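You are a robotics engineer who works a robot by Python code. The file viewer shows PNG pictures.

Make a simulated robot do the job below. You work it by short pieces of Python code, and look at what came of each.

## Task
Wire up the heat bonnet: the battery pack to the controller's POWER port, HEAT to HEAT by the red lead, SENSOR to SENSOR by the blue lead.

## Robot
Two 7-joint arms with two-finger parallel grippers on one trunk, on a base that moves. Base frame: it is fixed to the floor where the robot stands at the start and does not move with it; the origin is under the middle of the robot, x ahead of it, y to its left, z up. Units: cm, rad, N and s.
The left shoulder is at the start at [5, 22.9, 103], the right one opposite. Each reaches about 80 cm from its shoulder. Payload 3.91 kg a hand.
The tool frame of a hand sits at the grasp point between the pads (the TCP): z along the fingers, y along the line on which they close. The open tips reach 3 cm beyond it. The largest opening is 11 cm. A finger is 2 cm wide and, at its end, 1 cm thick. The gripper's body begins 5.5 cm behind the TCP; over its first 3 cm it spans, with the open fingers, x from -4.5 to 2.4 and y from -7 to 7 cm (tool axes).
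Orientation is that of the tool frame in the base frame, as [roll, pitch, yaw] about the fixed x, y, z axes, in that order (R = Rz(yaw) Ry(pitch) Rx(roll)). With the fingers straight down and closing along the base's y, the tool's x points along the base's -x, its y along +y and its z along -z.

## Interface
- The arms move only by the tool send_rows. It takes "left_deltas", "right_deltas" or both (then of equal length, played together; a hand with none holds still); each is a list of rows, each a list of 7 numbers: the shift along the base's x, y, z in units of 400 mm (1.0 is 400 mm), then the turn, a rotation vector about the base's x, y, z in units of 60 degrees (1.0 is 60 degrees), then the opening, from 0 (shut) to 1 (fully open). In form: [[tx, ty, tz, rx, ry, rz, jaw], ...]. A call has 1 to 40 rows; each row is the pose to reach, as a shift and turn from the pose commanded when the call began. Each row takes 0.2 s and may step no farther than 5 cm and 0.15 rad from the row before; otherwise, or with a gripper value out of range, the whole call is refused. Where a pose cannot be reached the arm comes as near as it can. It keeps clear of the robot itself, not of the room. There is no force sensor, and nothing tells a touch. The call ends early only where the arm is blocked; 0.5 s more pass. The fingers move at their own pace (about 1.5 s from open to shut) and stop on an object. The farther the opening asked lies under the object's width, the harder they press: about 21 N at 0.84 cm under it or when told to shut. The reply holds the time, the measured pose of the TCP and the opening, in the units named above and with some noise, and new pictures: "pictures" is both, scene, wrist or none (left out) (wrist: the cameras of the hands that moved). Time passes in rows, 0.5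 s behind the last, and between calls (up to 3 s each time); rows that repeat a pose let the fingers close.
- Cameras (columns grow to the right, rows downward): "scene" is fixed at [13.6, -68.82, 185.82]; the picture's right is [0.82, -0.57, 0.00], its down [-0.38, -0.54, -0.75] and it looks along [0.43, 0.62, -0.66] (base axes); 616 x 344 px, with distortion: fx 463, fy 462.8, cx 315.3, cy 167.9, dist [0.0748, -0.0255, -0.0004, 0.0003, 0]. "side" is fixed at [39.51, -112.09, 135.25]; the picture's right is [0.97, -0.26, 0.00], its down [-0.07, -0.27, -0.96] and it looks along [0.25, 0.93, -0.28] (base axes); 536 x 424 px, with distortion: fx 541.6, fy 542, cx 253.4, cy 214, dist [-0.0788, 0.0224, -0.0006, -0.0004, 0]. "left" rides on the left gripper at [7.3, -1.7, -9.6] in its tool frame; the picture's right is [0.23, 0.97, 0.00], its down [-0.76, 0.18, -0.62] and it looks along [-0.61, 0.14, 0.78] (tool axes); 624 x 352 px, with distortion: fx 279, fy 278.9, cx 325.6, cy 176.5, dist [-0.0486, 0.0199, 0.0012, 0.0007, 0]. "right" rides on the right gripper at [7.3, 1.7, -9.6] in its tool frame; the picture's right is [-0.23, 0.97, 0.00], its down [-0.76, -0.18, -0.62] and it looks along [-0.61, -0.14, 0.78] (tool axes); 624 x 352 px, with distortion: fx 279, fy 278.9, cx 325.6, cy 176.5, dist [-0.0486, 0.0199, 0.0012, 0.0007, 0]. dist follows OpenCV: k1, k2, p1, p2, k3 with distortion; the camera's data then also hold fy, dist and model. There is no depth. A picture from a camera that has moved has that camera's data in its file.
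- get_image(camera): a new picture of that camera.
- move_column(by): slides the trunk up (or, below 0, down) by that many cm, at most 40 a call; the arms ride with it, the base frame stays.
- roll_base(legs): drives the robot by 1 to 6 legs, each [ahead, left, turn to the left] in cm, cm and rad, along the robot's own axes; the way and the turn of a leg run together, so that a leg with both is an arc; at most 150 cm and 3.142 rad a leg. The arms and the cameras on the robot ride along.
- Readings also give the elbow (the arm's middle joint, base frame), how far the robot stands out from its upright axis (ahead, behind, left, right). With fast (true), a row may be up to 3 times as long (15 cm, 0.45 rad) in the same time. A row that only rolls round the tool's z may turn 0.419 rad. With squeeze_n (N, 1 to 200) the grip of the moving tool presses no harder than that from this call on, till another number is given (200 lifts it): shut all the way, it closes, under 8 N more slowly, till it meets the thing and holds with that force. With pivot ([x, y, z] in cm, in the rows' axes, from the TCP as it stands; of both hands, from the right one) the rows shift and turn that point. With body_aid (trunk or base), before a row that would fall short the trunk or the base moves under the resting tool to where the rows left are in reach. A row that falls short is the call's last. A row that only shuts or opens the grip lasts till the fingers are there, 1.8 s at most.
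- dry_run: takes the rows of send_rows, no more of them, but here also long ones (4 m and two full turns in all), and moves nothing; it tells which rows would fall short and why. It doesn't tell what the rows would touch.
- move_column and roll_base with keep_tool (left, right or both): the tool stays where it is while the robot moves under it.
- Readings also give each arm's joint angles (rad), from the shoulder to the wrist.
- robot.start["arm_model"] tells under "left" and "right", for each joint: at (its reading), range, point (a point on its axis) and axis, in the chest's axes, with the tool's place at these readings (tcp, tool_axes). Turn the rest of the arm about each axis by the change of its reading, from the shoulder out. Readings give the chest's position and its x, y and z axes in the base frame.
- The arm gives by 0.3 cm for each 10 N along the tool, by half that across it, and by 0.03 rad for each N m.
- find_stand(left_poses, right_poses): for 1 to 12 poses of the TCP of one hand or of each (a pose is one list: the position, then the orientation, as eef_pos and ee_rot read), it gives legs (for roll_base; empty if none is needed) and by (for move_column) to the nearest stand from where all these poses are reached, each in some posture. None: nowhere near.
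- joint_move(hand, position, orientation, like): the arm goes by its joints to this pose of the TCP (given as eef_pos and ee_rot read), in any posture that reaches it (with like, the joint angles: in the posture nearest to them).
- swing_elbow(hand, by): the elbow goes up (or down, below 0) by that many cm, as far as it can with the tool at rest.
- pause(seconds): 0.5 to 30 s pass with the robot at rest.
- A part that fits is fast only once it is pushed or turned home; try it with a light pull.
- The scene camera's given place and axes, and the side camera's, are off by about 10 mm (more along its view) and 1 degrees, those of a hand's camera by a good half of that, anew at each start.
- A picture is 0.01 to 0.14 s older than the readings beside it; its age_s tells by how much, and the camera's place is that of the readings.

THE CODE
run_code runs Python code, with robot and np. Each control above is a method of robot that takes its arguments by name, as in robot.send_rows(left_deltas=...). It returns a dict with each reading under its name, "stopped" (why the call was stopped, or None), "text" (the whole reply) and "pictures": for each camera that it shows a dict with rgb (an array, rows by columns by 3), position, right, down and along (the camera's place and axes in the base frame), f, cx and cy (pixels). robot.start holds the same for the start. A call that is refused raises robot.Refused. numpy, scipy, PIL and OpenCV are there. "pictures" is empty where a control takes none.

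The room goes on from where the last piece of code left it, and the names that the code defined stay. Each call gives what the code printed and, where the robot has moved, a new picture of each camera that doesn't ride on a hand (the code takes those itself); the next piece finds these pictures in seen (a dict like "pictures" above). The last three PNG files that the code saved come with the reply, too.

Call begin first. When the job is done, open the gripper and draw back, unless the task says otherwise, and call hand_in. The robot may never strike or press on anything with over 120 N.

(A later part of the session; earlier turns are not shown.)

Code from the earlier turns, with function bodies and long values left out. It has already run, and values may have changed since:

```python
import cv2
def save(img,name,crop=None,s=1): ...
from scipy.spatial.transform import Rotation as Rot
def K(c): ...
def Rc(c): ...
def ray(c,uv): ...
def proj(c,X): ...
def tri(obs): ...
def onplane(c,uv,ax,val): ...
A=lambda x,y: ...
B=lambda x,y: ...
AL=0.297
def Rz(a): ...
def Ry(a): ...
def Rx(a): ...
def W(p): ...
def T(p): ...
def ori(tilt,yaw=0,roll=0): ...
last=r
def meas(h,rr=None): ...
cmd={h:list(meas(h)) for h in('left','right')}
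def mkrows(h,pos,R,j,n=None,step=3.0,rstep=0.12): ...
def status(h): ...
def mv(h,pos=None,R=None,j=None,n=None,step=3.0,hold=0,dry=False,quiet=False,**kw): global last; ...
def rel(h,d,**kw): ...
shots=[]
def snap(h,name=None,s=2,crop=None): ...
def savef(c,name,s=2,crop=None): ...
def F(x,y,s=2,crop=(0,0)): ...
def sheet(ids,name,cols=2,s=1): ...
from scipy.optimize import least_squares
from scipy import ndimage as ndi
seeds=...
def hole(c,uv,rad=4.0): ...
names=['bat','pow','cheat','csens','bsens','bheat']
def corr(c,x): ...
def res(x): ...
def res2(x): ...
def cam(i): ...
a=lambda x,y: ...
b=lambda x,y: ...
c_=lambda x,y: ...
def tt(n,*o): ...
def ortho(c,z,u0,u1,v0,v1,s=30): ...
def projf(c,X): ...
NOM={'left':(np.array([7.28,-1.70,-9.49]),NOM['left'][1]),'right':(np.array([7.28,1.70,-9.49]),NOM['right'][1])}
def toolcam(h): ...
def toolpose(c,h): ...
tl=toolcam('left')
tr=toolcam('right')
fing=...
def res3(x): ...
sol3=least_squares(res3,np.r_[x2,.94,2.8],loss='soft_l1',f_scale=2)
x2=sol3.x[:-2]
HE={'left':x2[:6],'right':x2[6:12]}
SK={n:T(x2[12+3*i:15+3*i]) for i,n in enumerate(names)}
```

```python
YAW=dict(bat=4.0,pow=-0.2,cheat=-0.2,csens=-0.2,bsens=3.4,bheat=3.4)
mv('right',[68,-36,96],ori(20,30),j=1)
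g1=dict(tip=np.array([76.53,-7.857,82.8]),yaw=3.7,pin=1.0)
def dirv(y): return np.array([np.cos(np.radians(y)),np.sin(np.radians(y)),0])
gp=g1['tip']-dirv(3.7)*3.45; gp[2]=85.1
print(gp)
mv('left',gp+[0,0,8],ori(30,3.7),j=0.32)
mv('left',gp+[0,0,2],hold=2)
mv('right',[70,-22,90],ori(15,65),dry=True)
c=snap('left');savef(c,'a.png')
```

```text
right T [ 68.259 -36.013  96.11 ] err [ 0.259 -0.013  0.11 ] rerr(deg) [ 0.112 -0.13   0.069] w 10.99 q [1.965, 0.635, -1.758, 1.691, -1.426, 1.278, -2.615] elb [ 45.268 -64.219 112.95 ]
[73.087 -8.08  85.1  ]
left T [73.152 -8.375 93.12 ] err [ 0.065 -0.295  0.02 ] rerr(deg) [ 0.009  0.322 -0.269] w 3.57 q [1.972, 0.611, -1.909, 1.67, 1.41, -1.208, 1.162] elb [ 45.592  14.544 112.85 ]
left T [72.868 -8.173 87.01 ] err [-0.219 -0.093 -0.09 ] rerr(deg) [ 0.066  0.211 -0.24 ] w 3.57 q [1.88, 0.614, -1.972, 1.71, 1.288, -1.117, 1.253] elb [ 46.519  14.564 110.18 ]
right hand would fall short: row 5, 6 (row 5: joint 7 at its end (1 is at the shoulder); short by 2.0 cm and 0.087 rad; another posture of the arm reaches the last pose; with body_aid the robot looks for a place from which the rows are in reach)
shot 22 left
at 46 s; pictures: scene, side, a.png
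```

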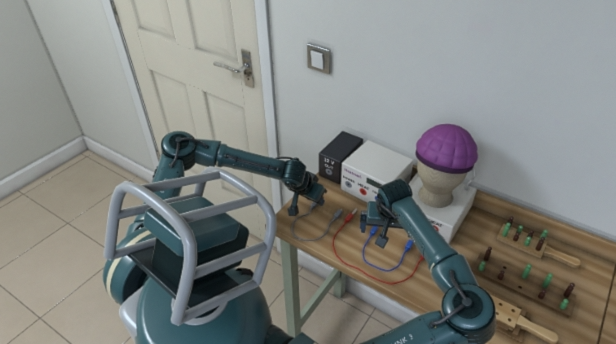

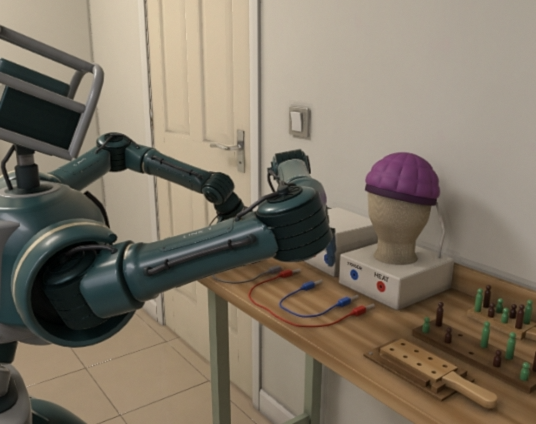

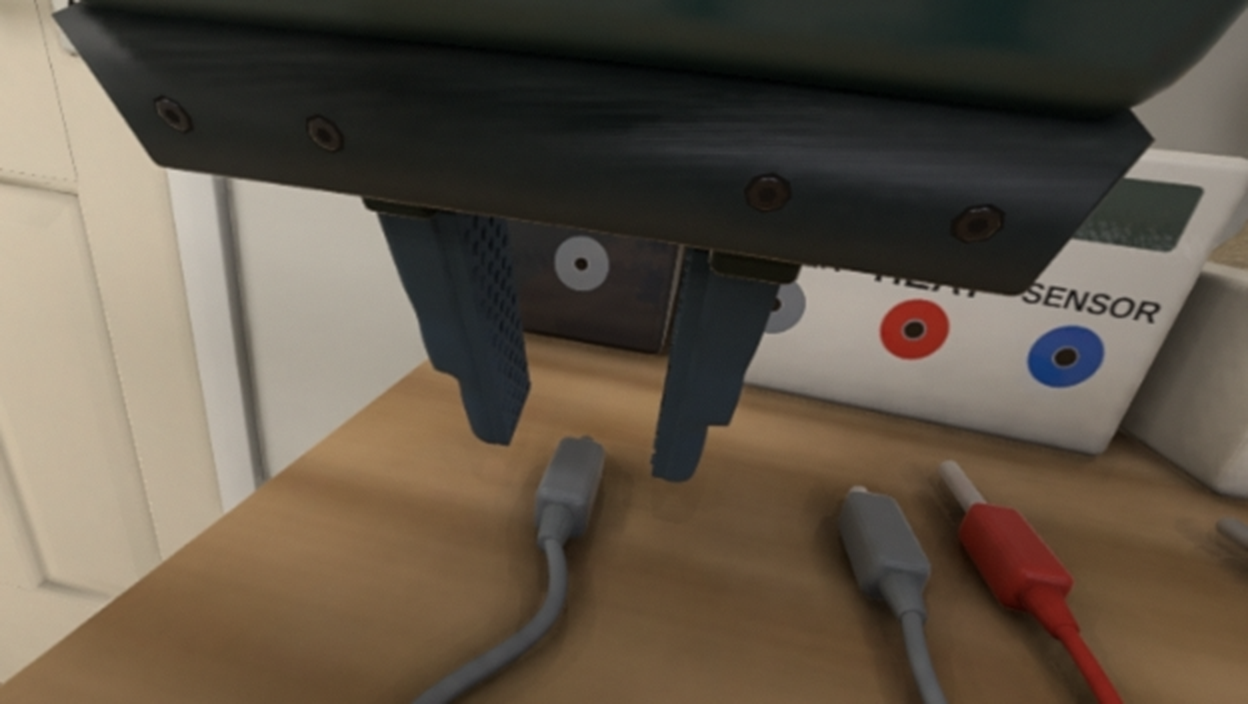

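```python
def loc(i,use,verbose=True,extra=()):
    c0=corr(shots[i],HE[shots[i]['h']]); o=[]
    for n in use:
        uv=proj(c0,W(SK[n])); d=np.linalg.norm(W(SK[n])-c0['position'])
        rad=max(3.5,279*0.5/d)
        h=hole(shots[i],uv,rad+2); h=hole(shots[i],h,rad); o.append((W(SK[n]),h))
    o+=list(extra)
    f=lambda e:np.r_[np.concatenate([(proj(corr(c0,e),X)-h)/0.15 for X,h in o]),e[:3]/0.08,e[3:]/0.0025]
    s=least_squares(f,np.zeros(6),loss='soft_l1',f_scale=2); c=corr(c0,s.x); shots[i]['fit']=c
    if verbose:
        p,R=toolpose(c,c['h']);pc,Rcm=shots[i]['cmd']
        print('loc',i,'corr',s.x,'res',np.round(f(s.x)[:-6]*.15,2),'\n  tcp',T(p),'-cmd',T(p-pc),'rot',np.degrees(T(Rot.from_matrix(R@Rcm.T).as_rotvec())))
    return c
c=loc(22,['bat','cheat','csens'])
for o,p in [((35,55),[70,-22,90]),((40,65),[71,-21,90]),((45,75),[72,-21,89]),((30,50),[69,-21,90])]:
    print(o,end=' ');mv('right',p,ori(*o),dry=True)
```

```text
loc 22 corr [-0.016 -0.046  0.051  0.001  0.001  0.   ] res [-0.01 -0.   -0.04 -0.04  0.04  0.03] 
  tcp [72.925 -8.333 87.011] -cmd [-0.162 -0.254 -0.089] rot [ 0.085  0.339 -0.297]
(35, 55) every row is in reach
(40, 65) right hand would fall short: row 5, 6 (row 5: joint 7 at its end (1 is at the shoulder); short by 1.1 cm and 0.052 rad; another posture of the arm reaches the last pose; with body_aid the robot looks for a place from which the rows are in reach)
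(45, 75) right hand would fall short: row 5, 6, 7, 8 (row 5: joint 7 at its end (1 is at the shoulder); short by 1.4 cm and 0.07 rad; another posture of the arm reaches the last pose; with body_aid the robot looks for a place from which the rows are in reach)
(30, 50) every row is in reach
at 46 s; pictures: scene, side
```

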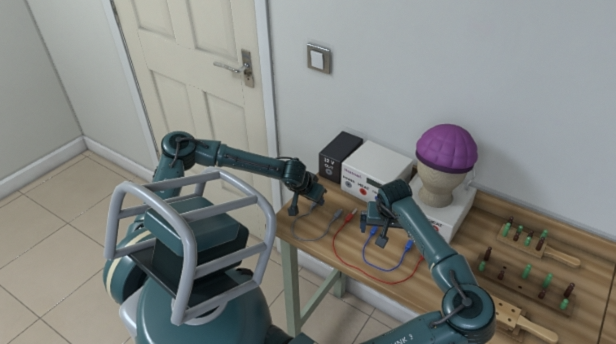

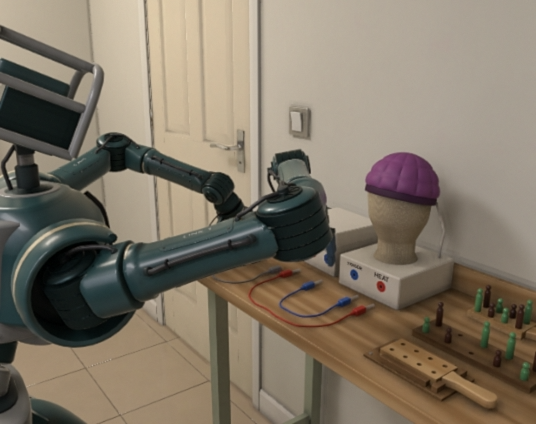

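```python
mv('right',[74,-22,89],ori(35,55),hold=1)
mv('left',gp+[0.1,0.25,0.1],step=1,hold=2)
savef(snap('left'),'a.png');savef(snap('right'),'b.png')
```

```text
!! time_s: 48.4
left_eef_pos: [72.04, 13.52, 87.01]
left_ee_rot: [3.138, 0.52, -2.785]
left_gripper_width: 3.57
left_joint angles: [1.899, 0.609, -1.995, 1.709, 1.3, -1.105, 1.258]
left_elbow: [39.93, 27.76, 110.59]
right_eef_pos: [77.38, -0.61, 89.46]
right_ee_rot: [3.135, 0.595, -1.924]
right_gripper_width: 10.99
right_joint angles: [1.648, 0.374, -1.616, 1.414, -1.567, 0.974, -3.005]
right_elbow: [64.85, -39.43, 105.14]
right hand out of reach, approached as far as the arm can: row 6 (row 6: joint 7 at its end (1 is at the shoulder); short by 1.2 cm and 0.035 rad)
right joints allow a turn about the tool's z of: [5.934, 0.0]
trunk travel left (down, up): [-25.0, 25.3]
robot x, y, heading: [22.45, -18.62, 0.294]
stands out: [64.4, 29.5, 46.2, 38.6]
chest position: [22.49, -18.66, 102.9]
chest axes: [[0.9563, 0.2925, 0.0004], [-0.2925, 0.9563, 0.0001], [-0.0004, -0.0002, 1.0]]
right T [ 73.814 -23.229  89.46 ] err [-0.186 -1.229  0.46 ] rerr(deg) [-0.551  0.787 -2.04 ] w 10.99 q [1.648, 0.374, -1.616, 1.414, -1.567, 0.974, -3.005] elb [ 50.471 -56.682 105.14 ]
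left T [73.148 -7.976 85.17 ] err [-0.039 -0.147 -0.03 ] rerr(deg) [ 0.066  0.211 -0.24 ] w 3.57 q [1.862, 0.609, -2.004, 1.702, 1.264, -1.079, 1.271] elb [ 46.86   14.585 109.65 ]
shot 23 left
shot 24 right
at 49 s; pictures: scene, side, a.png, b.png
```

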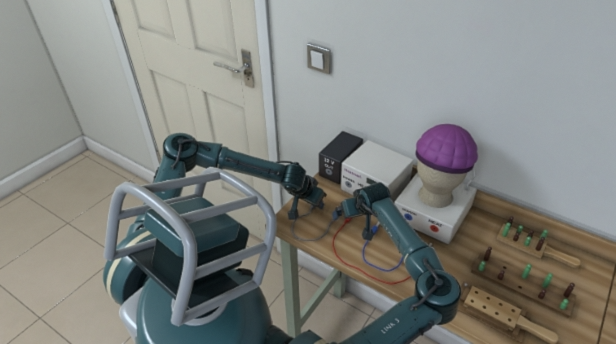

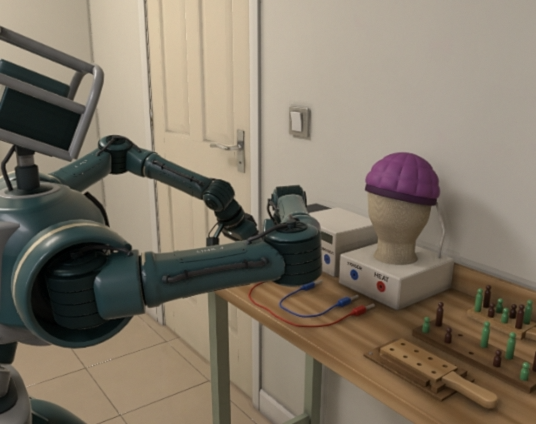

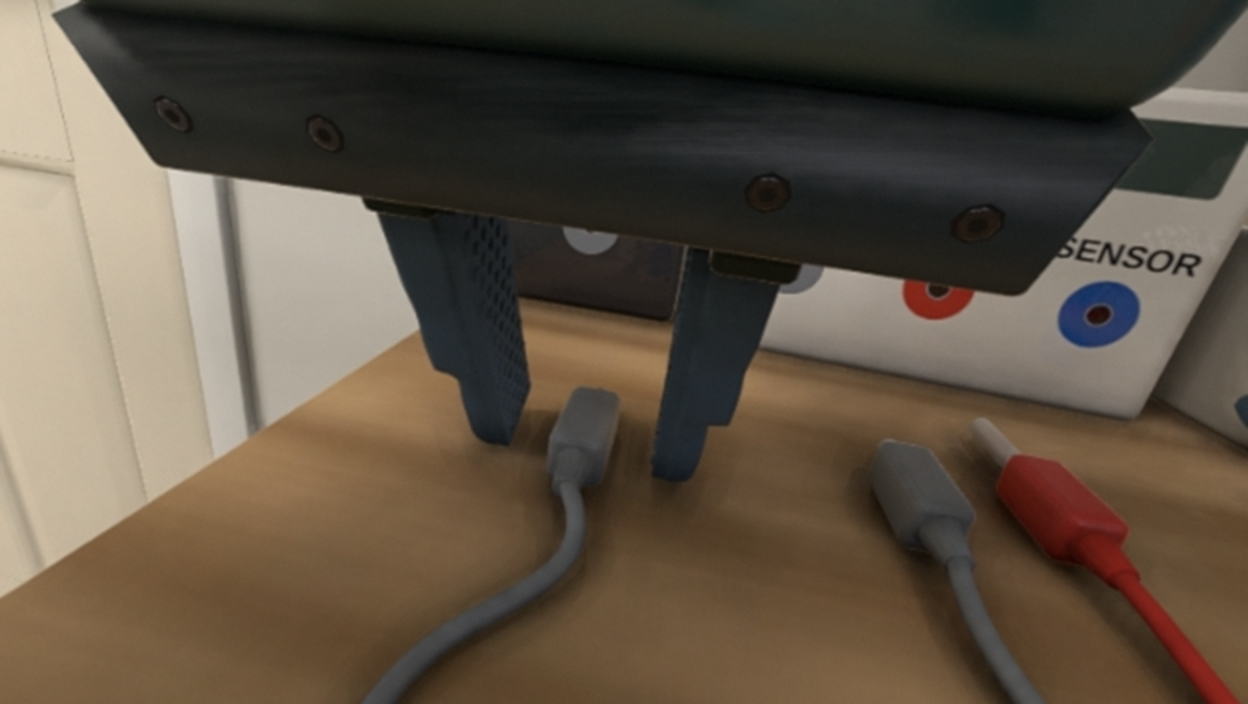

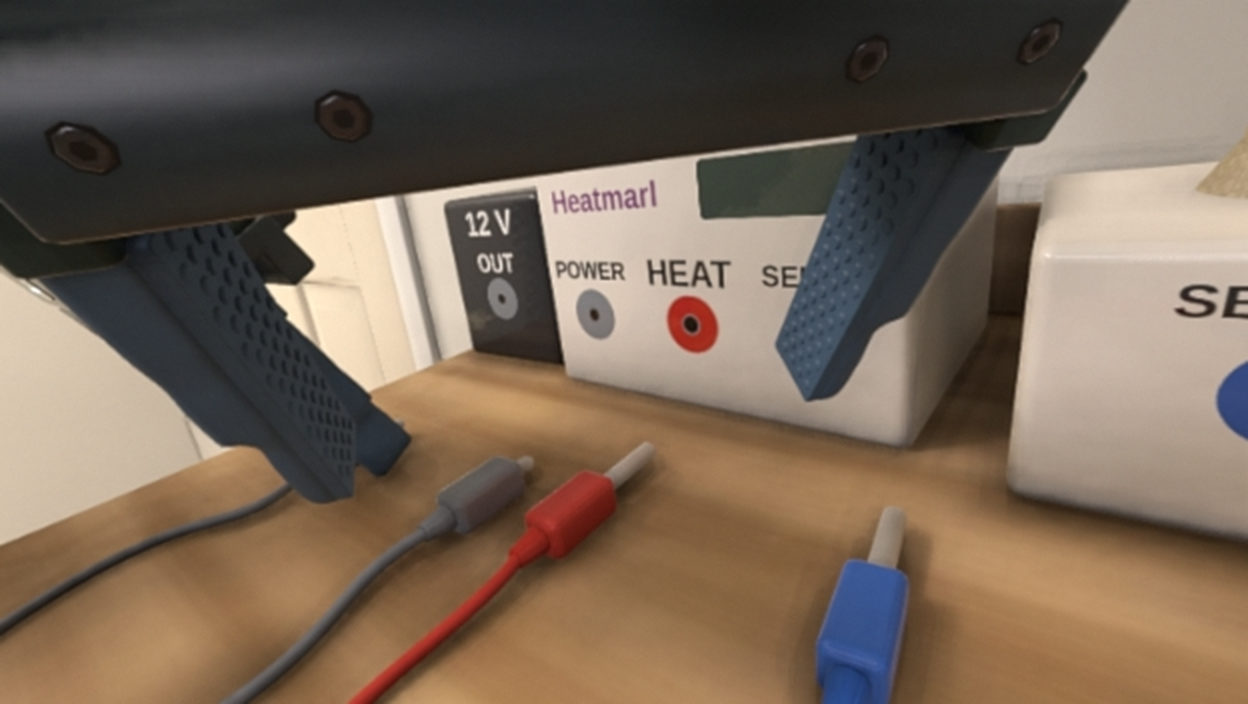

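```python
cmd['right']=list(meas('right'))
c=loc(23,['csens'])
rel('left',[-0.35,-0.1,-0.05],hold=2)
c=snap('left');loc(len(shots)-1,['csens']);i0=len(shots)-1
mv('left',j=0,hold=4)
c=snap('left');loc(len(shots)-1,['csens']);i1=len(shots)-1
rel('left',[0,0,3.3],step=1,hold=1)
c=snap('left');i2=len(shots)-1
def crops(idl,name,box,s):
    x0,y0,x1,y1=box
    save(np.hstack([cv2.resize(np.ascontiguousarray(shots[i]['rgb'][::-1,::-1][y0:y1,x0:x1]),None,fx=s,fy=s,interpolation=cv2.INTER_CUBIC) for i in idl]),name)
crops([i0,i1,i2],'a.png',(250,170,340,280),6)
savef(c,'b.png')
```

```text
loc 23 corr [-0.038 -0.067 -0.031  0.001 -0.001  0.001] res [-0.01 -0.02] 
  tcp [72.997 -7.966 85.182] -cmd [-0.19  -0.137 -0.018] rot [ 0.079  0.293 -0.277]
left T [72.73  -8.078 85.13 ] err [-0.107 -0.149 -0.02 ] rerr(deg) [ 0.066  0.211 -0.297] w 3.57 q [1.864, 0.613, -2.004, 1.714, 1.258, -1.084, 1.279] elb [ 46.342  14.806 109.7  ]
shot 25 left
loc 25 corr [ 0.021 -0.073  0.024  0.001  0.001  0.001] res [ 0.01 -0.02] 
  tcp [72.686 -8.125 85.175] -cmd [-0.152 -0.195  0.025] rot [ 0.075  0.369 -0.3  ]
left T [72.737 -8.091 85.15 ] err [-0.1   -0.161 -0.   ] rerr(deg) [0.115 0.214 0.19 ] w 1.33 q [1.864, 0.609, -2.004, 1.714, 1.257, -1.087, 1.29] elb [ 46.696  14.802 109.78 ]
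shot 26 left
loc 26 corr [ 0.007  0.01   0.006 -0.     0.    -0.   ] res [0. 0.] 
  tcp [72.783 -8.172 85.148] -cmd [-0.054 -0.242 -0.002] rot [0.079 0.226 0.206]
left T [72.838 -8.205 88.38 ] err [ 0.    -0.276 -0.07 ] rerr(deg) [0.065 0.211 0.161] w 1.33 q [1.909, 0.616, -1.962, 1.707, 1.321, -1.141, 1.241] elb [ 46.198  14.986 111.44 ]
shot 27 left
at 53 s; pictures: scene, side, a.png, b.png
```

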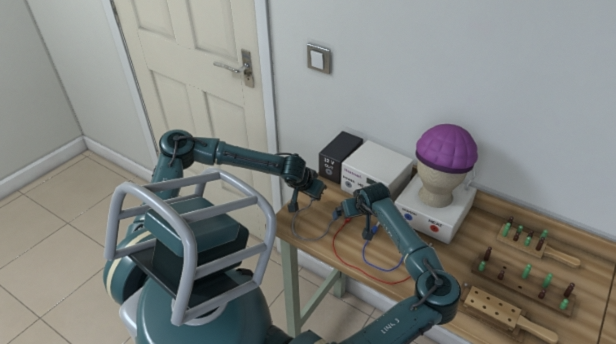

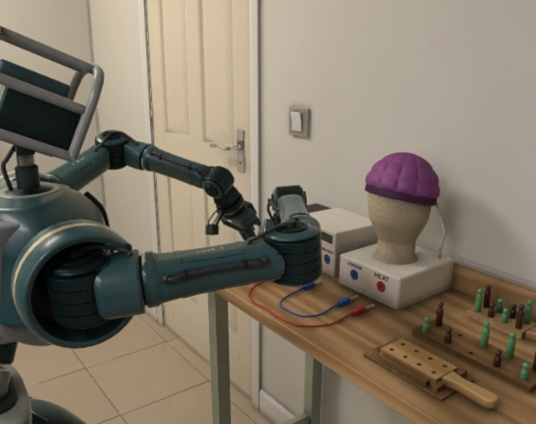

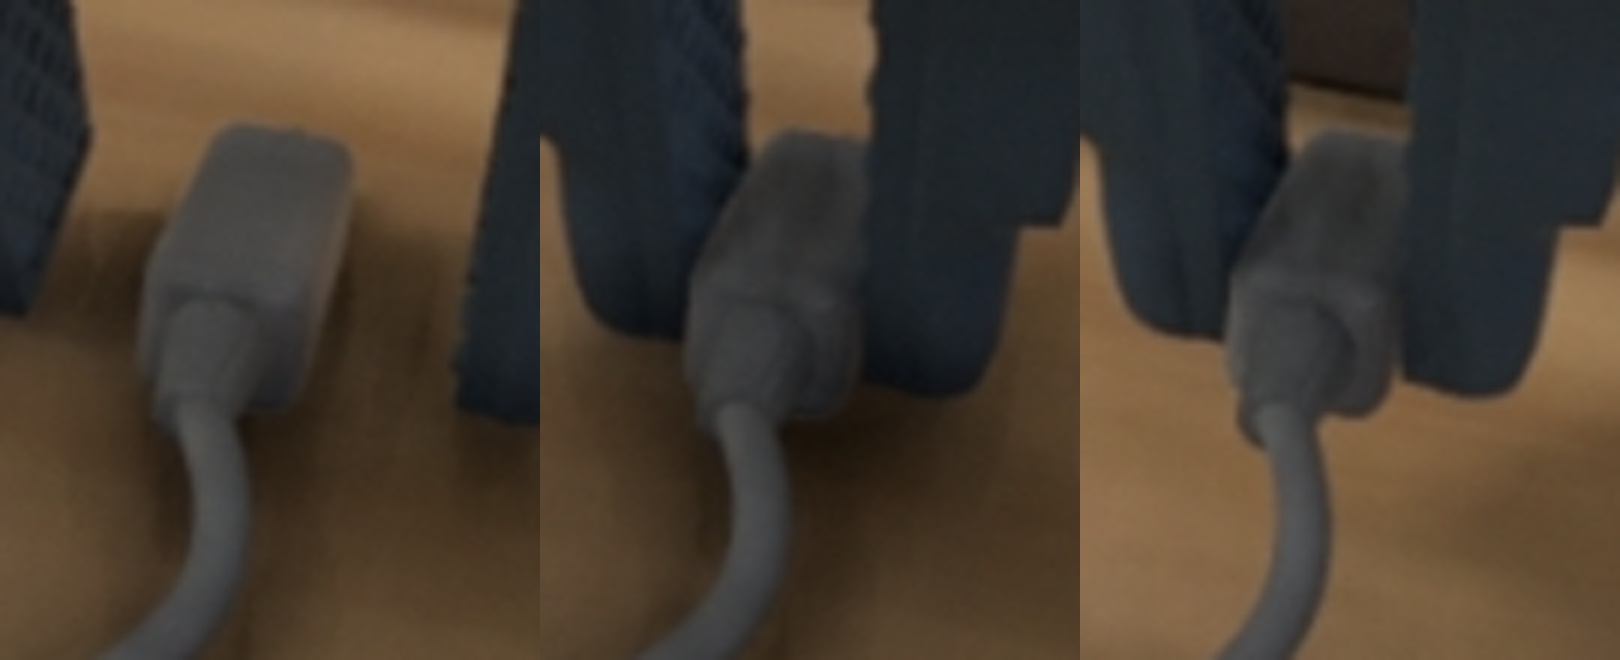

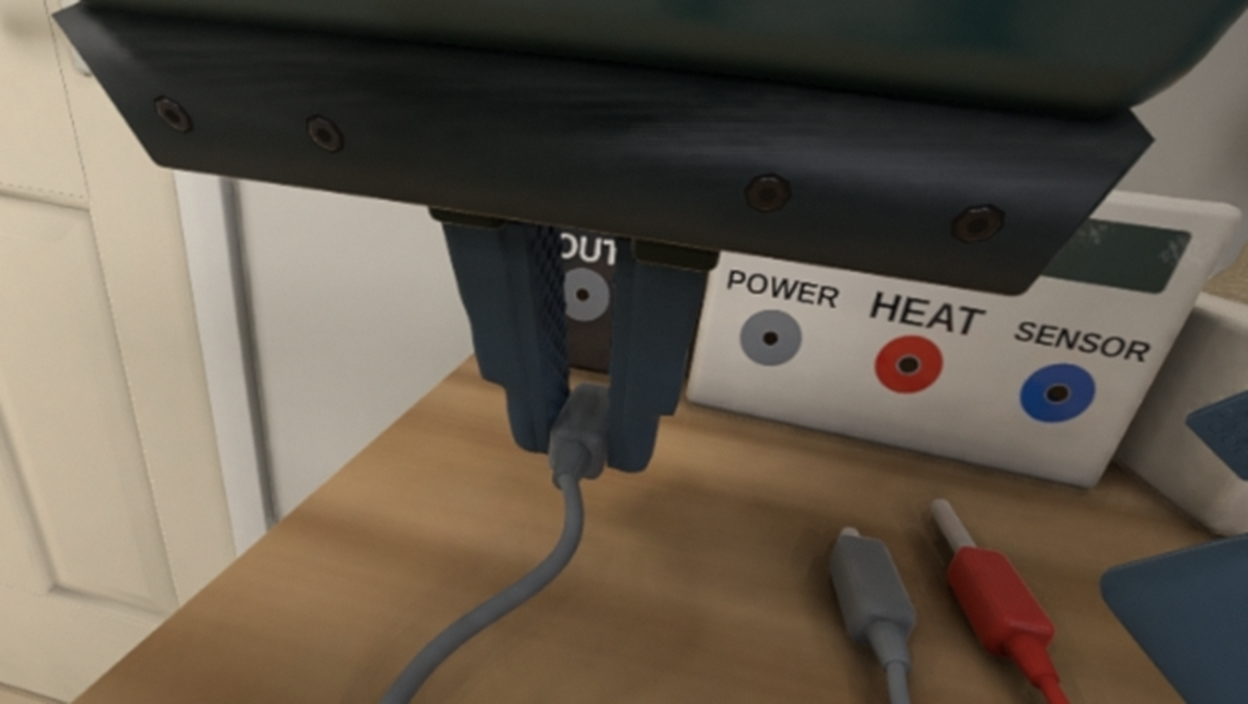

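```python
mv('right',[66,-34,98],ori(35,35))
mv('right',[58,-46,106],ori(45,15))
def jm(h,pos,R,like):
    global last
    last=robot.joint_move(hand=h,position=[float(v) for v in W(pos)],orientation=[float(v) for v in Rot.from_matrix(R).as_euler('xyz')],like=[float(v) for v in like])
    cmd[h]=[W(pos),R]; print(last['stopped']); status(h)
q=np.array(last['right_joint angles']);q[4]+=np.pi;q[5]*=-1;q[6]+=np.pi;print(q)
try: jm('right',[58,-46,106],ori(45,15),q)
except robot.Refused as e: print(e)
```

```text
right T [ 65.662 -33.838  98.08 ] err [-0.338  0.162  0.08 ] rerr(deg) [-0.09  -0.003  0.448] w 10.99 q [1.838, 0.756, -1.548, 1.934, -1.66, 1.183, -2.517] elb [ 44.109 -67.117 109.67 ]
right T [ 57.48 -45.64 106.15] err [-0.52  0.36  0.15] rerr(deg) [-0.227 -0.335 -0.034] w 10.99 q [2.072, 1.176, -1.44, 2.293, -1.648, 1.384, -2.227] elb [ 32.842 -75.162 109.68 ]
[ 2.072  1.176 -1.44   2.293  1.494 -1.384  0.915]
None
right T [ 57.974 -45.938 105.98 ] err [-0.026  0.062 -0.02 ] rerr(deg) [-0.014 -0.04  -0.036] w 10.99 q [1.972, 1.175, -1.347, 2.279, 1.473, -1.412, 0.895] elb [ 33.692 -75.15  109.01 ]
at 61 s; pictures: scene, side
```

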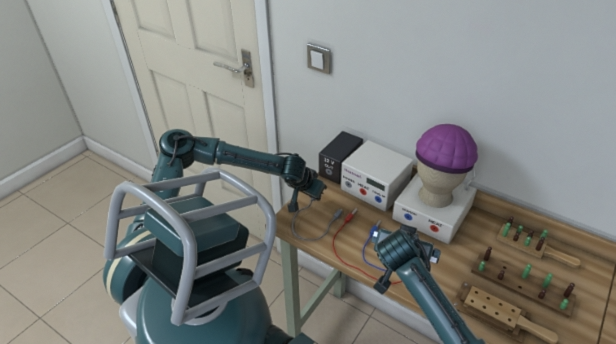

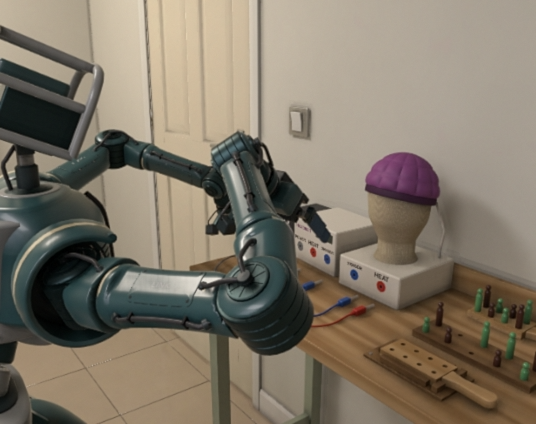

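```python
mv('right',[68,-32,98],ori(30,70))
mv('right',[74,-21.5,91],ori(30,90),dry=True)
mv('right',[74,-21.5,91],ori(30,90),hold=2)
savef(snap('right'),'a.png');snap('left')
```

```text
right T [ 67.878 -32.132  97.76 ] err [-0.122 -0.132 -0.24 ] rerr(deg) [0.173 0.074 0.009] w 10.99 q [1.726, 0.637, -1.429, 1.588, 1.833, -1.288, -0.251] elb [ 46.948 -64.096 107.02 ]
every row is in reach
right T [ 74.013 -21.585  90.87 ] err [ 0.013 -0.085 -0.13 ] rerr(deg) [ 0.023  0.178 -0.023] w 10.99 q [1.578, 0.187, -1.422, 0.993, 1.862, -1.325, -0.789] elb [ 51.631 -51.118 103.64 ]
shot 28 right
shot 29 left
at 65 s; pictures: scene, side, a.png
```

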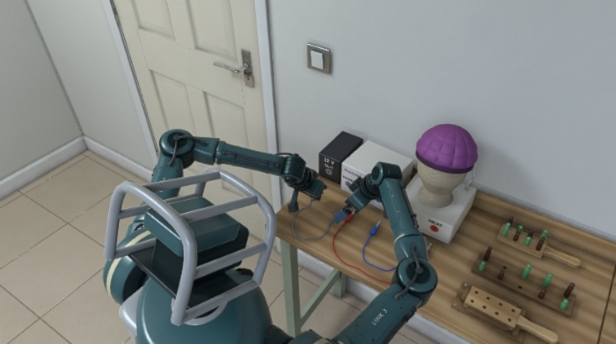

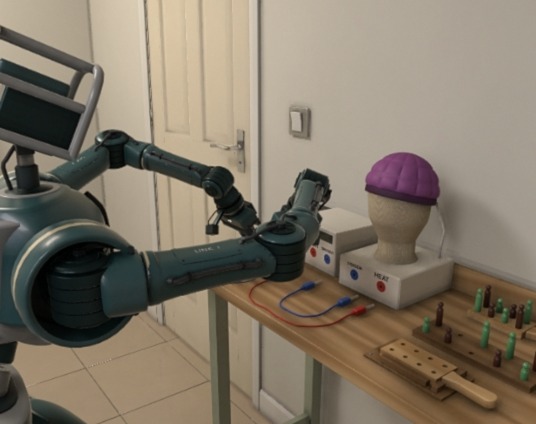

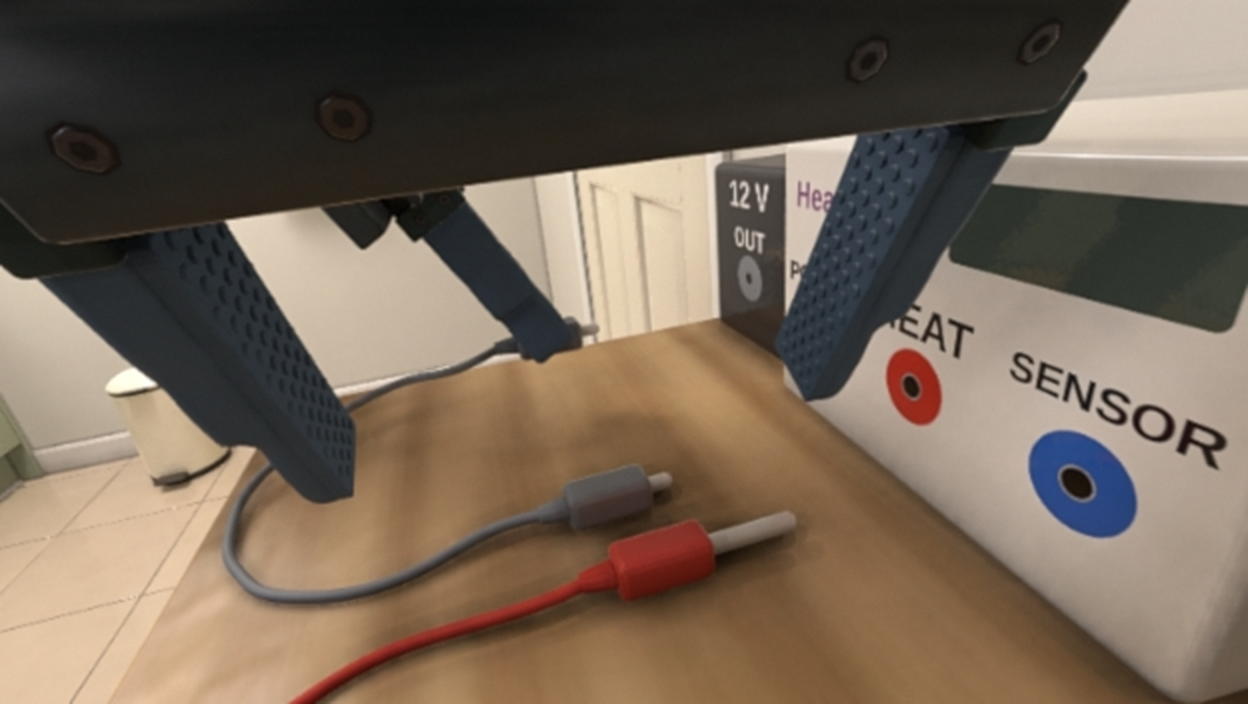

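```python
cR=loc(28,['bat','cheat','csens']);cL=loc(29,['bat','pow','cheat','csens'])
def rect(c,o,e1,e2,r1,r2,s=100,grid=True):
    "rectify onto plane through o (table frame); e1 right, e2 up"
    aa,bb=np.meshgrid(np.arange(r1[0],r1[1],1/s),np.arange(r2[1],r2[0],-1/s))
    X=(np.array(o)+aa.reshape(-1,1)*np.array(e1)+bb.reshape(-1,1)*np.array(e2))@Rz(AL).T
    uv=projf(c,X).reshape(*aa.shape,2).astype(np.float32)
    im=cv2.remap(c['rgb'],uv[...,0],uv[...,1],cv2.INTER_CUBIC)
    if grid:
        for t in np.arange(np.ceil(r1[0]),r1[1],1):
            x=int(round((t-r1[0])*s));cv2.line(im,(x,0),(x,12),(255,255,0),1);cv2.putText(im,'%g'%t,(x-5,26),0,.45,(255,255,0),1)
        y=int(round(r2[1]*s));x=int(round(-r1[0]*s))
        for xx in range(0,im.shape[1],16): cv2.line(im,(xx,y),(xx+5,y),(0,255,0),1)
        for yy in range(0,im.shape[0],16): cv2.line(im,(x,yy),(x,yy+5),(0,255,0),1)
    return im
Z=np.array([0,0,1.])
pL,RL=toolpose(cL,'left');pL=T(pL)
o=pL+dirv(3.9)*3.75+[0,0,-2.36];print(o)
save(np.vstack([rect(cR,[77.216,-16.088,82.82],dirv(4.3),Z,(-6,2),(-1.5,1.5),130),rect(cR,[80.1,-19.53,82.81],dirv(3.4),Z,(-7.3,.7),(-1.5,1.5),130),rect(cR,o,dirv(3.9),Z,(-6,2),(-1.5,1.5),130)]),'a.png')
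```

```text
loc 28 corr [-0.089 -0.067 -0.798 -0.007  0.024 -0.002] res [ 8.99  0.45 -2.93 -1.81  0.08  0.1 ] 
  tcp [ 73.687 -22.294  91.182] -cmd [-0.313 -0.794  0.182] rot [0.715 0.412 1.119]
loc 29 corr [-0.059 -0.039  0.114  0.001 -0.     0.001] res [-0.04 -0.05 -0.01  0.07 -0.01  0.02  0.04 -0.05] 
  tcp [72.947 -8.217 88.443] -cmd [ 0.11  -0.287 -0.007] rot [0.079 0.267 0.071]
[76.688 -7.962 86.083]
at 65 s; pictures: a.png
```

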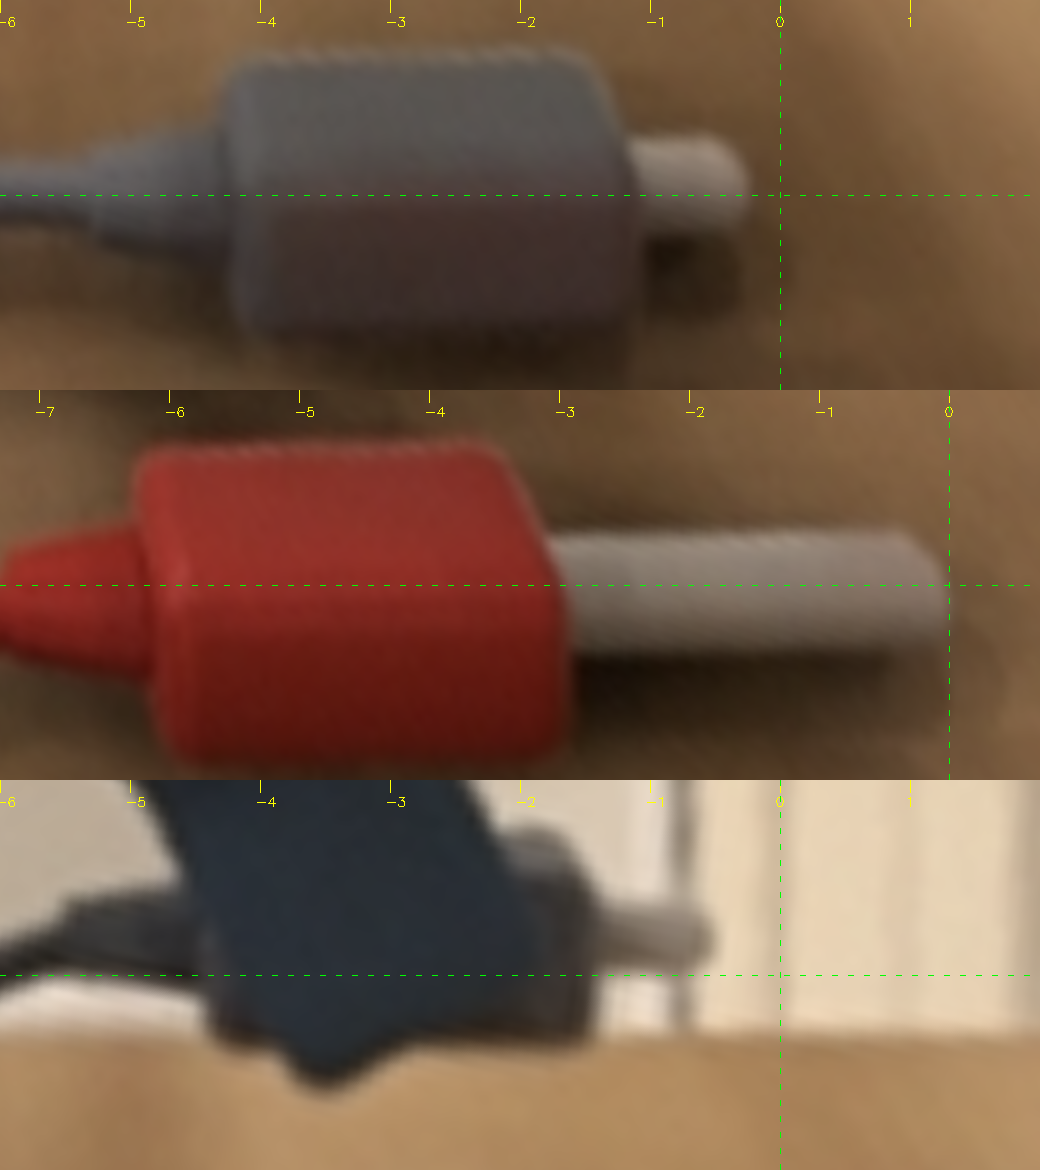

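```python
def facev(n): 
    d=dirv(YAW[n]); return np.array([d[1],-d[0],0])   # to the right along the face
def samp(c,Xt):
    uv=projf(c,Xt.reshape(-1,3)@Rz(AL).T)
    im=c['rgb'].astype(np.float32)
    out=np.stack([ndi.map_coordinates(im[...,k],[uv[:,1],uv[:,0]],order=1,mode='constant',cval=np.nan) for k in range(3)],-1)
    return out.reshape(*Xt.shape[:-1],3)
def feat(n,v):
    if n=='bat': return v.mean(-1)
    if n=='pow': return -v[...,0]
    if 'heat' in n: return v[...,0]*0.3-v[...,1]
    return -v[...,0]+0.3*v[...,2]
RD=1.4
def disc(c,n,free=False,search=0.7):
    e1=facev(n);th=np.linspace(0,2*np.pi,72,endpoint=False);D=np.cos(th)[:,None]*e1+np.sin(th)[:,None]*Z
    g=np.arange(-search,search+.01,0.07);aa,bb=np.meshgrid(g,g)
    C=SK[n]+aa.reshape(-1,1)*e1+bb.reshape(-1,1)*Z
    sc=np.nan_to_num(feat(n,samp(c,C[:,None]+D[None]*(RD-.13)))-feat(n,samp(c,C[:,None]+D[None]*(RD+.13))))
    k=np.clip(sc,0,60).sum(1).argmax(); ab=np.array([aa.ravel()[k],bb.ravel()[k]])
    for it in range(2):
        C=SK[n]+ab[0]*e1+ab[1]*Z; rs=np.arange(RD-.25,RD+.25,0.01)
        v=samp(c,C+D[:,None]*rs[None,:,None]); f=feat(n,v)
        ins=v[:,:6].mean(1);out=v[:,-6:].mean(1); st=f[:,:6].mean(1)-f[:,-6:].mean(1)
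        good=st>0.6*np.nanpercentile(st,85)
        good&=(np.linalg.norm(ins-np.median(ins[good],0),axis=1)<22)&(np.linalg.norm(out-np.median(out[good],0),axis=1)<25)
        fr=np.clip((f-f[:,-6:].mean(1)[:,None])/np.where(st==0,1,st)[:,None],-.2,1.2)
        r=rs[0]-0.005+fr.sum(1)*0.01
        pts=ab+np.c_[np.cos(th),np.sin(th)]*r[:,None];pts=pts[good]
        s=least_squares(lambda x:np.r_[np.linalg.norm(pts-x[:2],axis=1)-x[2],(x[2]-RD)*(0 if free else 3)],[*ab,RD],loss='cauchy',f_scale=0.02)
        ab=s.x[:2]
    return proj(c,W(SK[n]+ab[0]*e1+ab[1]*Z)),ab,s.x[2],int(good.sum()),float(np.median(abs(s.fun)))
for i in (6,7,9,17,19):
    for n in seeds[i]: 
        print(i,n,*[np.round(v,3) for v in disc(cam(i),n,True)[1:]])
```

```text
6 bat [-0.01  -0.014] 1.279 43 0.003
6 pow [0.018 0.009] 1.264 62 0.005
6 cheat [ 0.011 -0.013] 1.278 67 0.003
6 csens [-0.003  0.01 ] 1.276 72 0.003
6 bheat [-0.012  0.016] 1.295 61 0.006
7 bat [ 0.012 -0.001] 1.285 68 0.004
7 pow [-0.007  0.006] 1.273 68 0.006
7 cheat [-0.012 -0.007] 1.292 59 0.007
7 csens [-0.047 -0.038] 1.306 44 0.004
9 bat [0.015 0.001] 1.286 68 0.004
9 pow [ 0.013 -0.001] 1.271 72 0.004
9 cheat [0.002 0.009] 1.288 68 0.004
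9 csens [0.003 0.   ] 1.288 72 0.004
17 pow [0.016 0.024] 1.28 64 0.006
17 cheat [0.008 0.005] 1.289 66 0.005
17 csens [0.006 0.002] 1.289 72 0.002
17 bsens [-0.001  0.018] 1.286 72 0.004
17 bheat [-0.003  0.016] 1.282 68 0.005
19 pow [0.012 0.014] 1.267 72 0.004
19 cheat [0.007 0.007] 1.279 69 0.003
19 csens [-0.009  0.006] 1.279 72 0.003
19 bsens [-0.024  0.016] 1.285 61 0.005
19 bheat [-0.026  0.016] 1.293 66 0.008
at 65 s; pictures: none, as the robot has not moved
```

```python
RD=1.282
def loc(i,use,verbose=True,extra=()):
    c0=corr(shots[i],HE[shots[i]['h']]); c=c0
    for it in range(2):
        o=[];info=[]
        for n in use:
            try: uv,ab,r_,ng,e=disc(c,n,search=0.7 if it==0 else 0.14)
            except Exception as ex: info.append((n,'fail'));continue
            info.append((n,ng,round(e,3)))
            if ng>=18 and e<0.03: o.append((W(SK[n]),uv))
        o+=list(extra)
        if not o: print('no sockets',info);shots[i]['fit']=c0;return c0
        f=lambda e:np.r_[np.concatenate([(proj(corr(c0,e),X)-h)/0.2 for X,h in o]),e[:3]/0.08,e[3:]/0.0025]
        s=least_squares(f,np.zeros(6),loss='soft_l1',f_scale=2); c=corr(c0,s.x)
    shots[i]['fit']=c
    if verbose:
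        p,R=toolpose(c,c['h']);pc,Rcm=shots[i]['cmd']
        print('loc',i,info,'corr',s.x,'res',np.round(f(s.x)[:-6]*.2,2),'\n  tcp',T(p),'-cmd',T(p-pc),'rot',np.degrees(T(Rot.from_matrix(R@Rcm.T).as_rotvec())))
    return c
cR=loc(28,['bat','cheat','csens']);cL=loc(29,['bat','pow','cheat','csens'])
pL,RL=toolpose(cL,'left');pL=T(pL)
o=pL+dirv(3.9)*3.75+[0,0,-2.36];print(o)
save(np.vstack([rect(cR,[77.216,-16.088,82.82],dirv(4.3),Z,(-6,2),(-1.5,1.5),130),rect(cR,[80.1,-19.53,82.81],dirv(3.4),Z,(-7.3,.7),(-1.5,1.5),130),rect(cR,o,dirv(3.9),Z,(-6,2),(-1.5,1.5),130)]),'a.png')
```

```text
loc 28 [('bat', 71, 0.007), ('cheat', 72, 0.003), ('csens', 72, 0.004)] corr [-0.057  0.007 -0.123  0.004 -0.001 -0.001] res [-0.04 -0.09  0.19 -0.01 -0.13  0.04] 
  tcp [ 74.025 -21.735  90.847] -cmd [ 0.025 -0.235 -0.153] rot [-0.151  0.112 -0.134]
loc 29 [('bat', 54, 0.006), ('pow', 72, 0.003), ('cheat', 72, 0.002), ('csens', 55, 0.003)] corr [-0.051 -0.044  0.084  0.001 -0.     0.001] res [-0.07  0.03 -0.01 -0.04 -0.   -0.03  0.05  0.02] 
  tcp [72.916 -8.214 88.449] -cmd [ 0.079 -0.284 -0.001] rot [0.066 0.26  0.086]
[76.658 -7.959 86.089]
at 65 s; pictures: a.png
```

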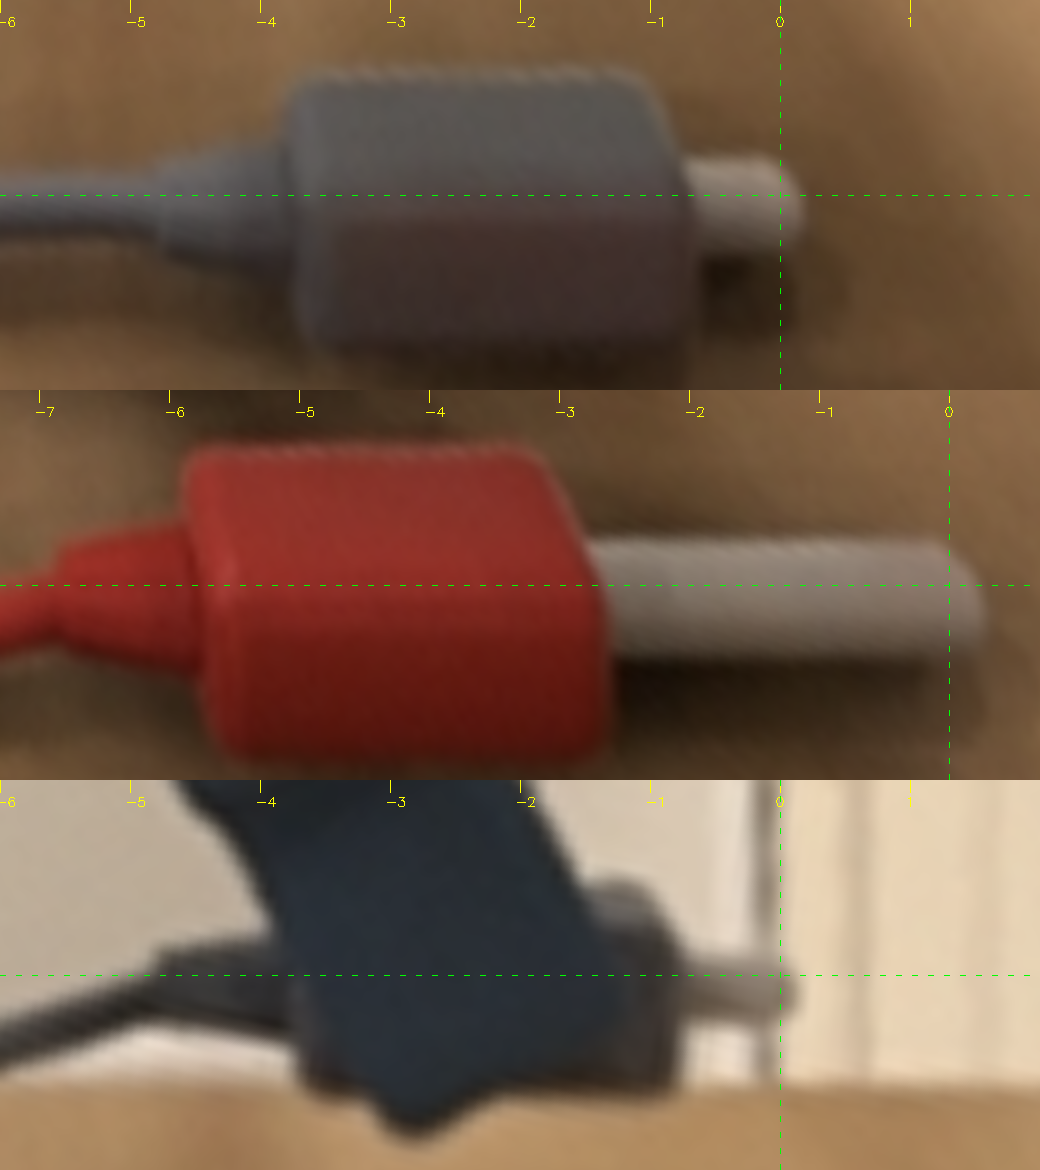

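```python
tipw=o+dirv(3.9)*0.13+[0,0,-0.11]
TIP={'left':RL.T@(W(tipw)-W(pL))};TIP['left'][1]=0;print(TIP)
def tipat(h,tip,R,**kw): return mv(h,np.array(tip)-T(R@TIP[h]),R,**kw)
def tiperr(h,n,use,verbose=True):
    snap(h);i=len(shots)-1;c=loc(i,use,verbose);p,R=toolpose(c,h);t=T(p+R@TIP[h])-SK[n];d=dirv(YAW[n])
    e=np.array([t@d,-t@facev(n),t[2]]);print('tip rel socket (in,left,up)',e);return e
def relS(h,n,e,**kw): return rel(h,e[0]*dirv(YAW[n])-e[1]*facev(n)+e[2]*Z,**kw)
Rg=ori(30.8,3.9)
tipat('left',SK['bat']-dirv(4)*2.0+[0,0.25,0],Rg,step=1.5)
mv('right',[75.5,-18.5,90.5],ori(30,90))
relS('left','bat',[1.3,0,0],step=0.5,hold=2)
e=tiperr('left','bat',['bat','pow','cheat'])
savef(shots[-1],'a.png')
savef(snap('right'),'b.png')
```

```text
{'left': array([-2.143,  0.   ,  4.07 ])}
left T [80.079 -4.67  88.41 ] err [-0.122  0.065 -0.002] rerr(deg) [ 0.265  0.165 -0.035] w 1.33 q [1.847, 0.56, -1.955, 1.384, 1.4, -1.054, 0.979] elb [ 47.536  13.343 109.47 ]
right T [ 75.467 -18.579  90.43 ] err [-0.033 -0.079 -0.07 ] rerr(deg) [ 0.023  0.178 -0.023] w 10.99 q [1.576, 0.051, -1.412, 0.798, 1.854, -1.337, -0.85] elb [ 52.008 -46.81  103.36 ]
left T [81.417 -4.776 88.37 ] err [-0.081 -0.131 -0.042] rerr(deg) [ 0.269  0.108 -0.035] w 1.33 q [1.824, 0.525, -1.941, 1.307, 1.415, -1.049, 0.935] elb [ 48.01   12.706 109.14 ]
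shot 30 left
loc 30 [('bat', 22, 0.006), ('pow', 72, 0.003), ('cheat', 49, 0.003)] corr [-0.049  0.028 -0.067 -0.001 -0.001  0.   ] res [ 0.02  0.06 -0.04 -0.07  0.01  0.02] 
  tcp [81.413 -4.865 88.416] -cmd [-0.085 -0.22   0.004] rot [ 0.297  0.041 -0.106]
tip rel socket (in,left,up) [-0.784  0.041  0.003]
shot 31 right
at 69 s; pictures: scene, side, a.png, b.png
```

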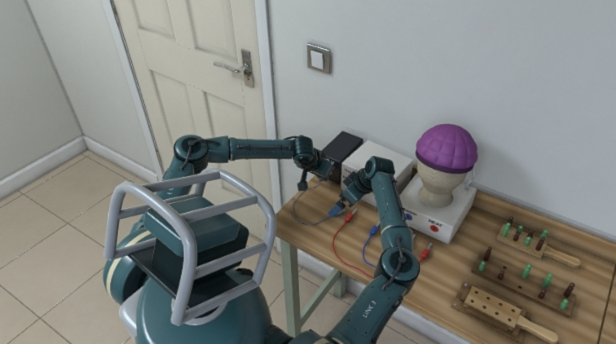

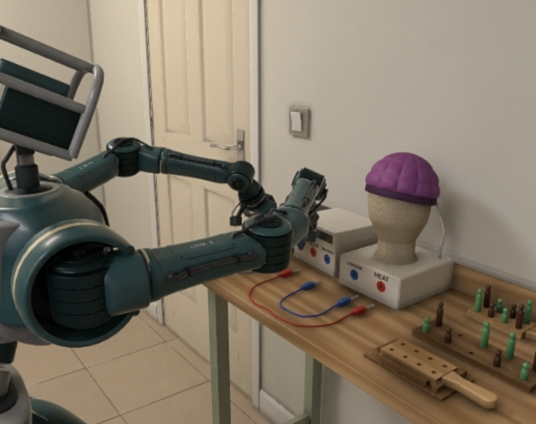

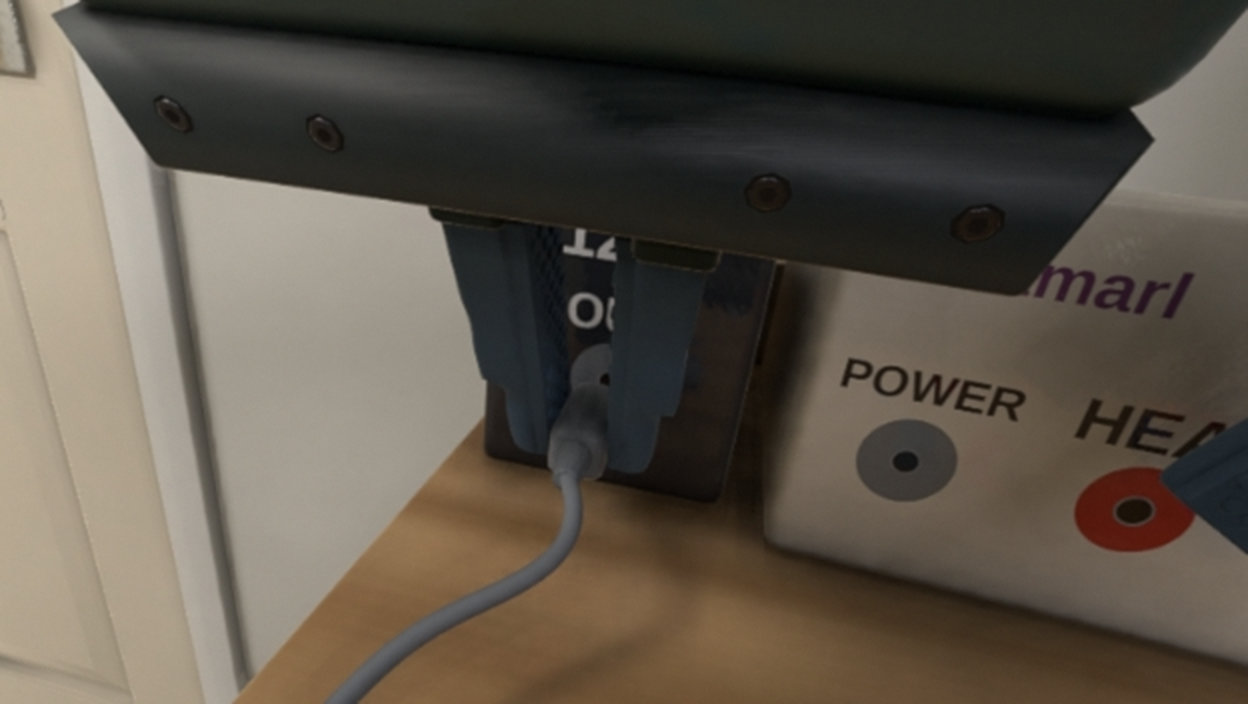

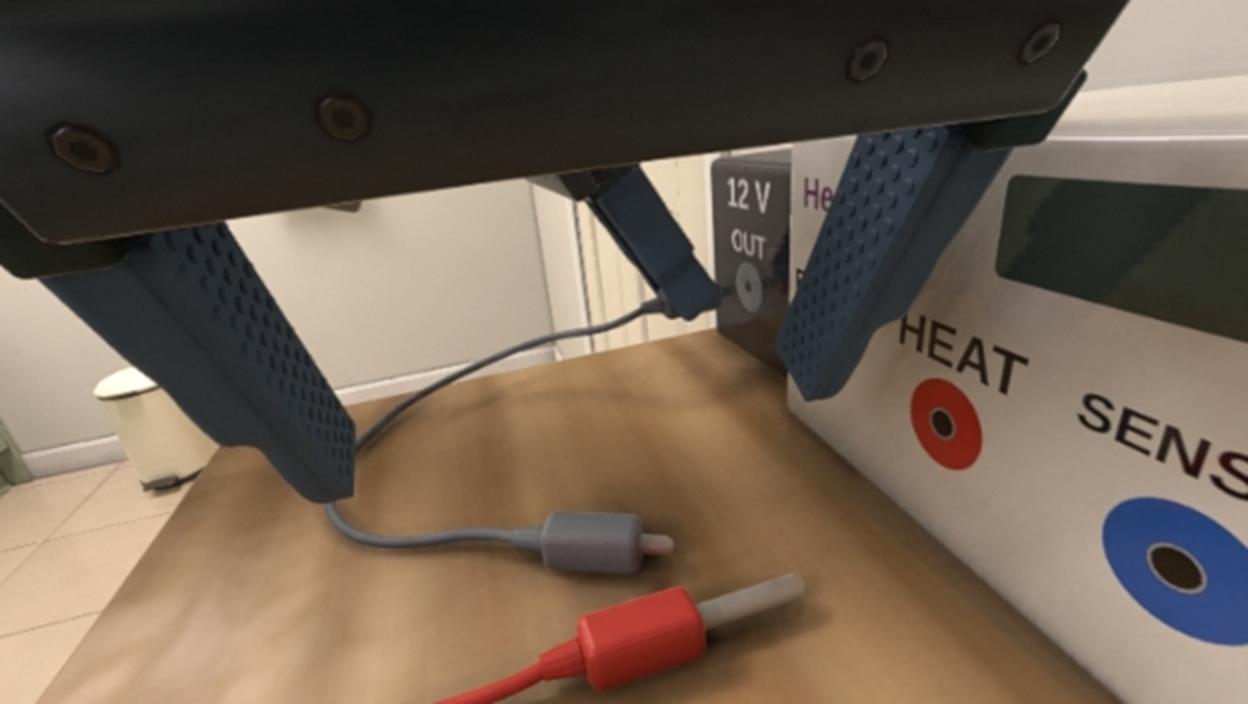

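```python
def side(h,n,use,s=110,r1=(-6,2),r2=(-2,2)):
    snap(h);i=len(shots)-1;c=loc(i,use,False);e1=dirv(YAW[n])
    im=rect(c,SK[n],e1,Z,r1,r2,s)
    im=np.clip(255*(im/255.)**0.7,0,255).astype(np.uint8)
    return im if h=='right' else im
im0=side('right','bat',['bat','cheat','csens'])
relS('left','bat',[0.55,-0.02,0],step=0.3,hold=2)
e=tiperr('left','bat',['bat','pow','cheat'])
im1=side('right','bat',['bat','cheat','csens'])
save(np.vstack([im0,im1]),'a.png')
```

```text
shot 32 right
left T [82.14  -4.872 88.33 ] err [ 0.093 -0.246 -0.082] rerr(deg) [0.265 0.165 0.079] w 1.33 q [1.813, 0.51, -1.934, 1.271, 1.422, -1.047, 0.915] elb [ 48.274  12.27  109.35 ]
shot 33 left
loc 33 [('bat', 22, 0.03), ('pow', 72, 0.004), ('cheat', 48, 0.003)] corr [ 0.044  0.111 -0.05  -0.001  0.007 -0.002] res [ 0.3  -0.05 -0.95  0.08  0.18 -0.01] 
  tcp [81.78  -4.845 88.433] -cmd [-0.267 -0.218  0.021] rot [0.212 0.146 0.333]
tip rel socket (in,left,up) [-0.42   0.062  0.012]
shot 34 right
at 70 s; pictures: scene, side, a.png
```

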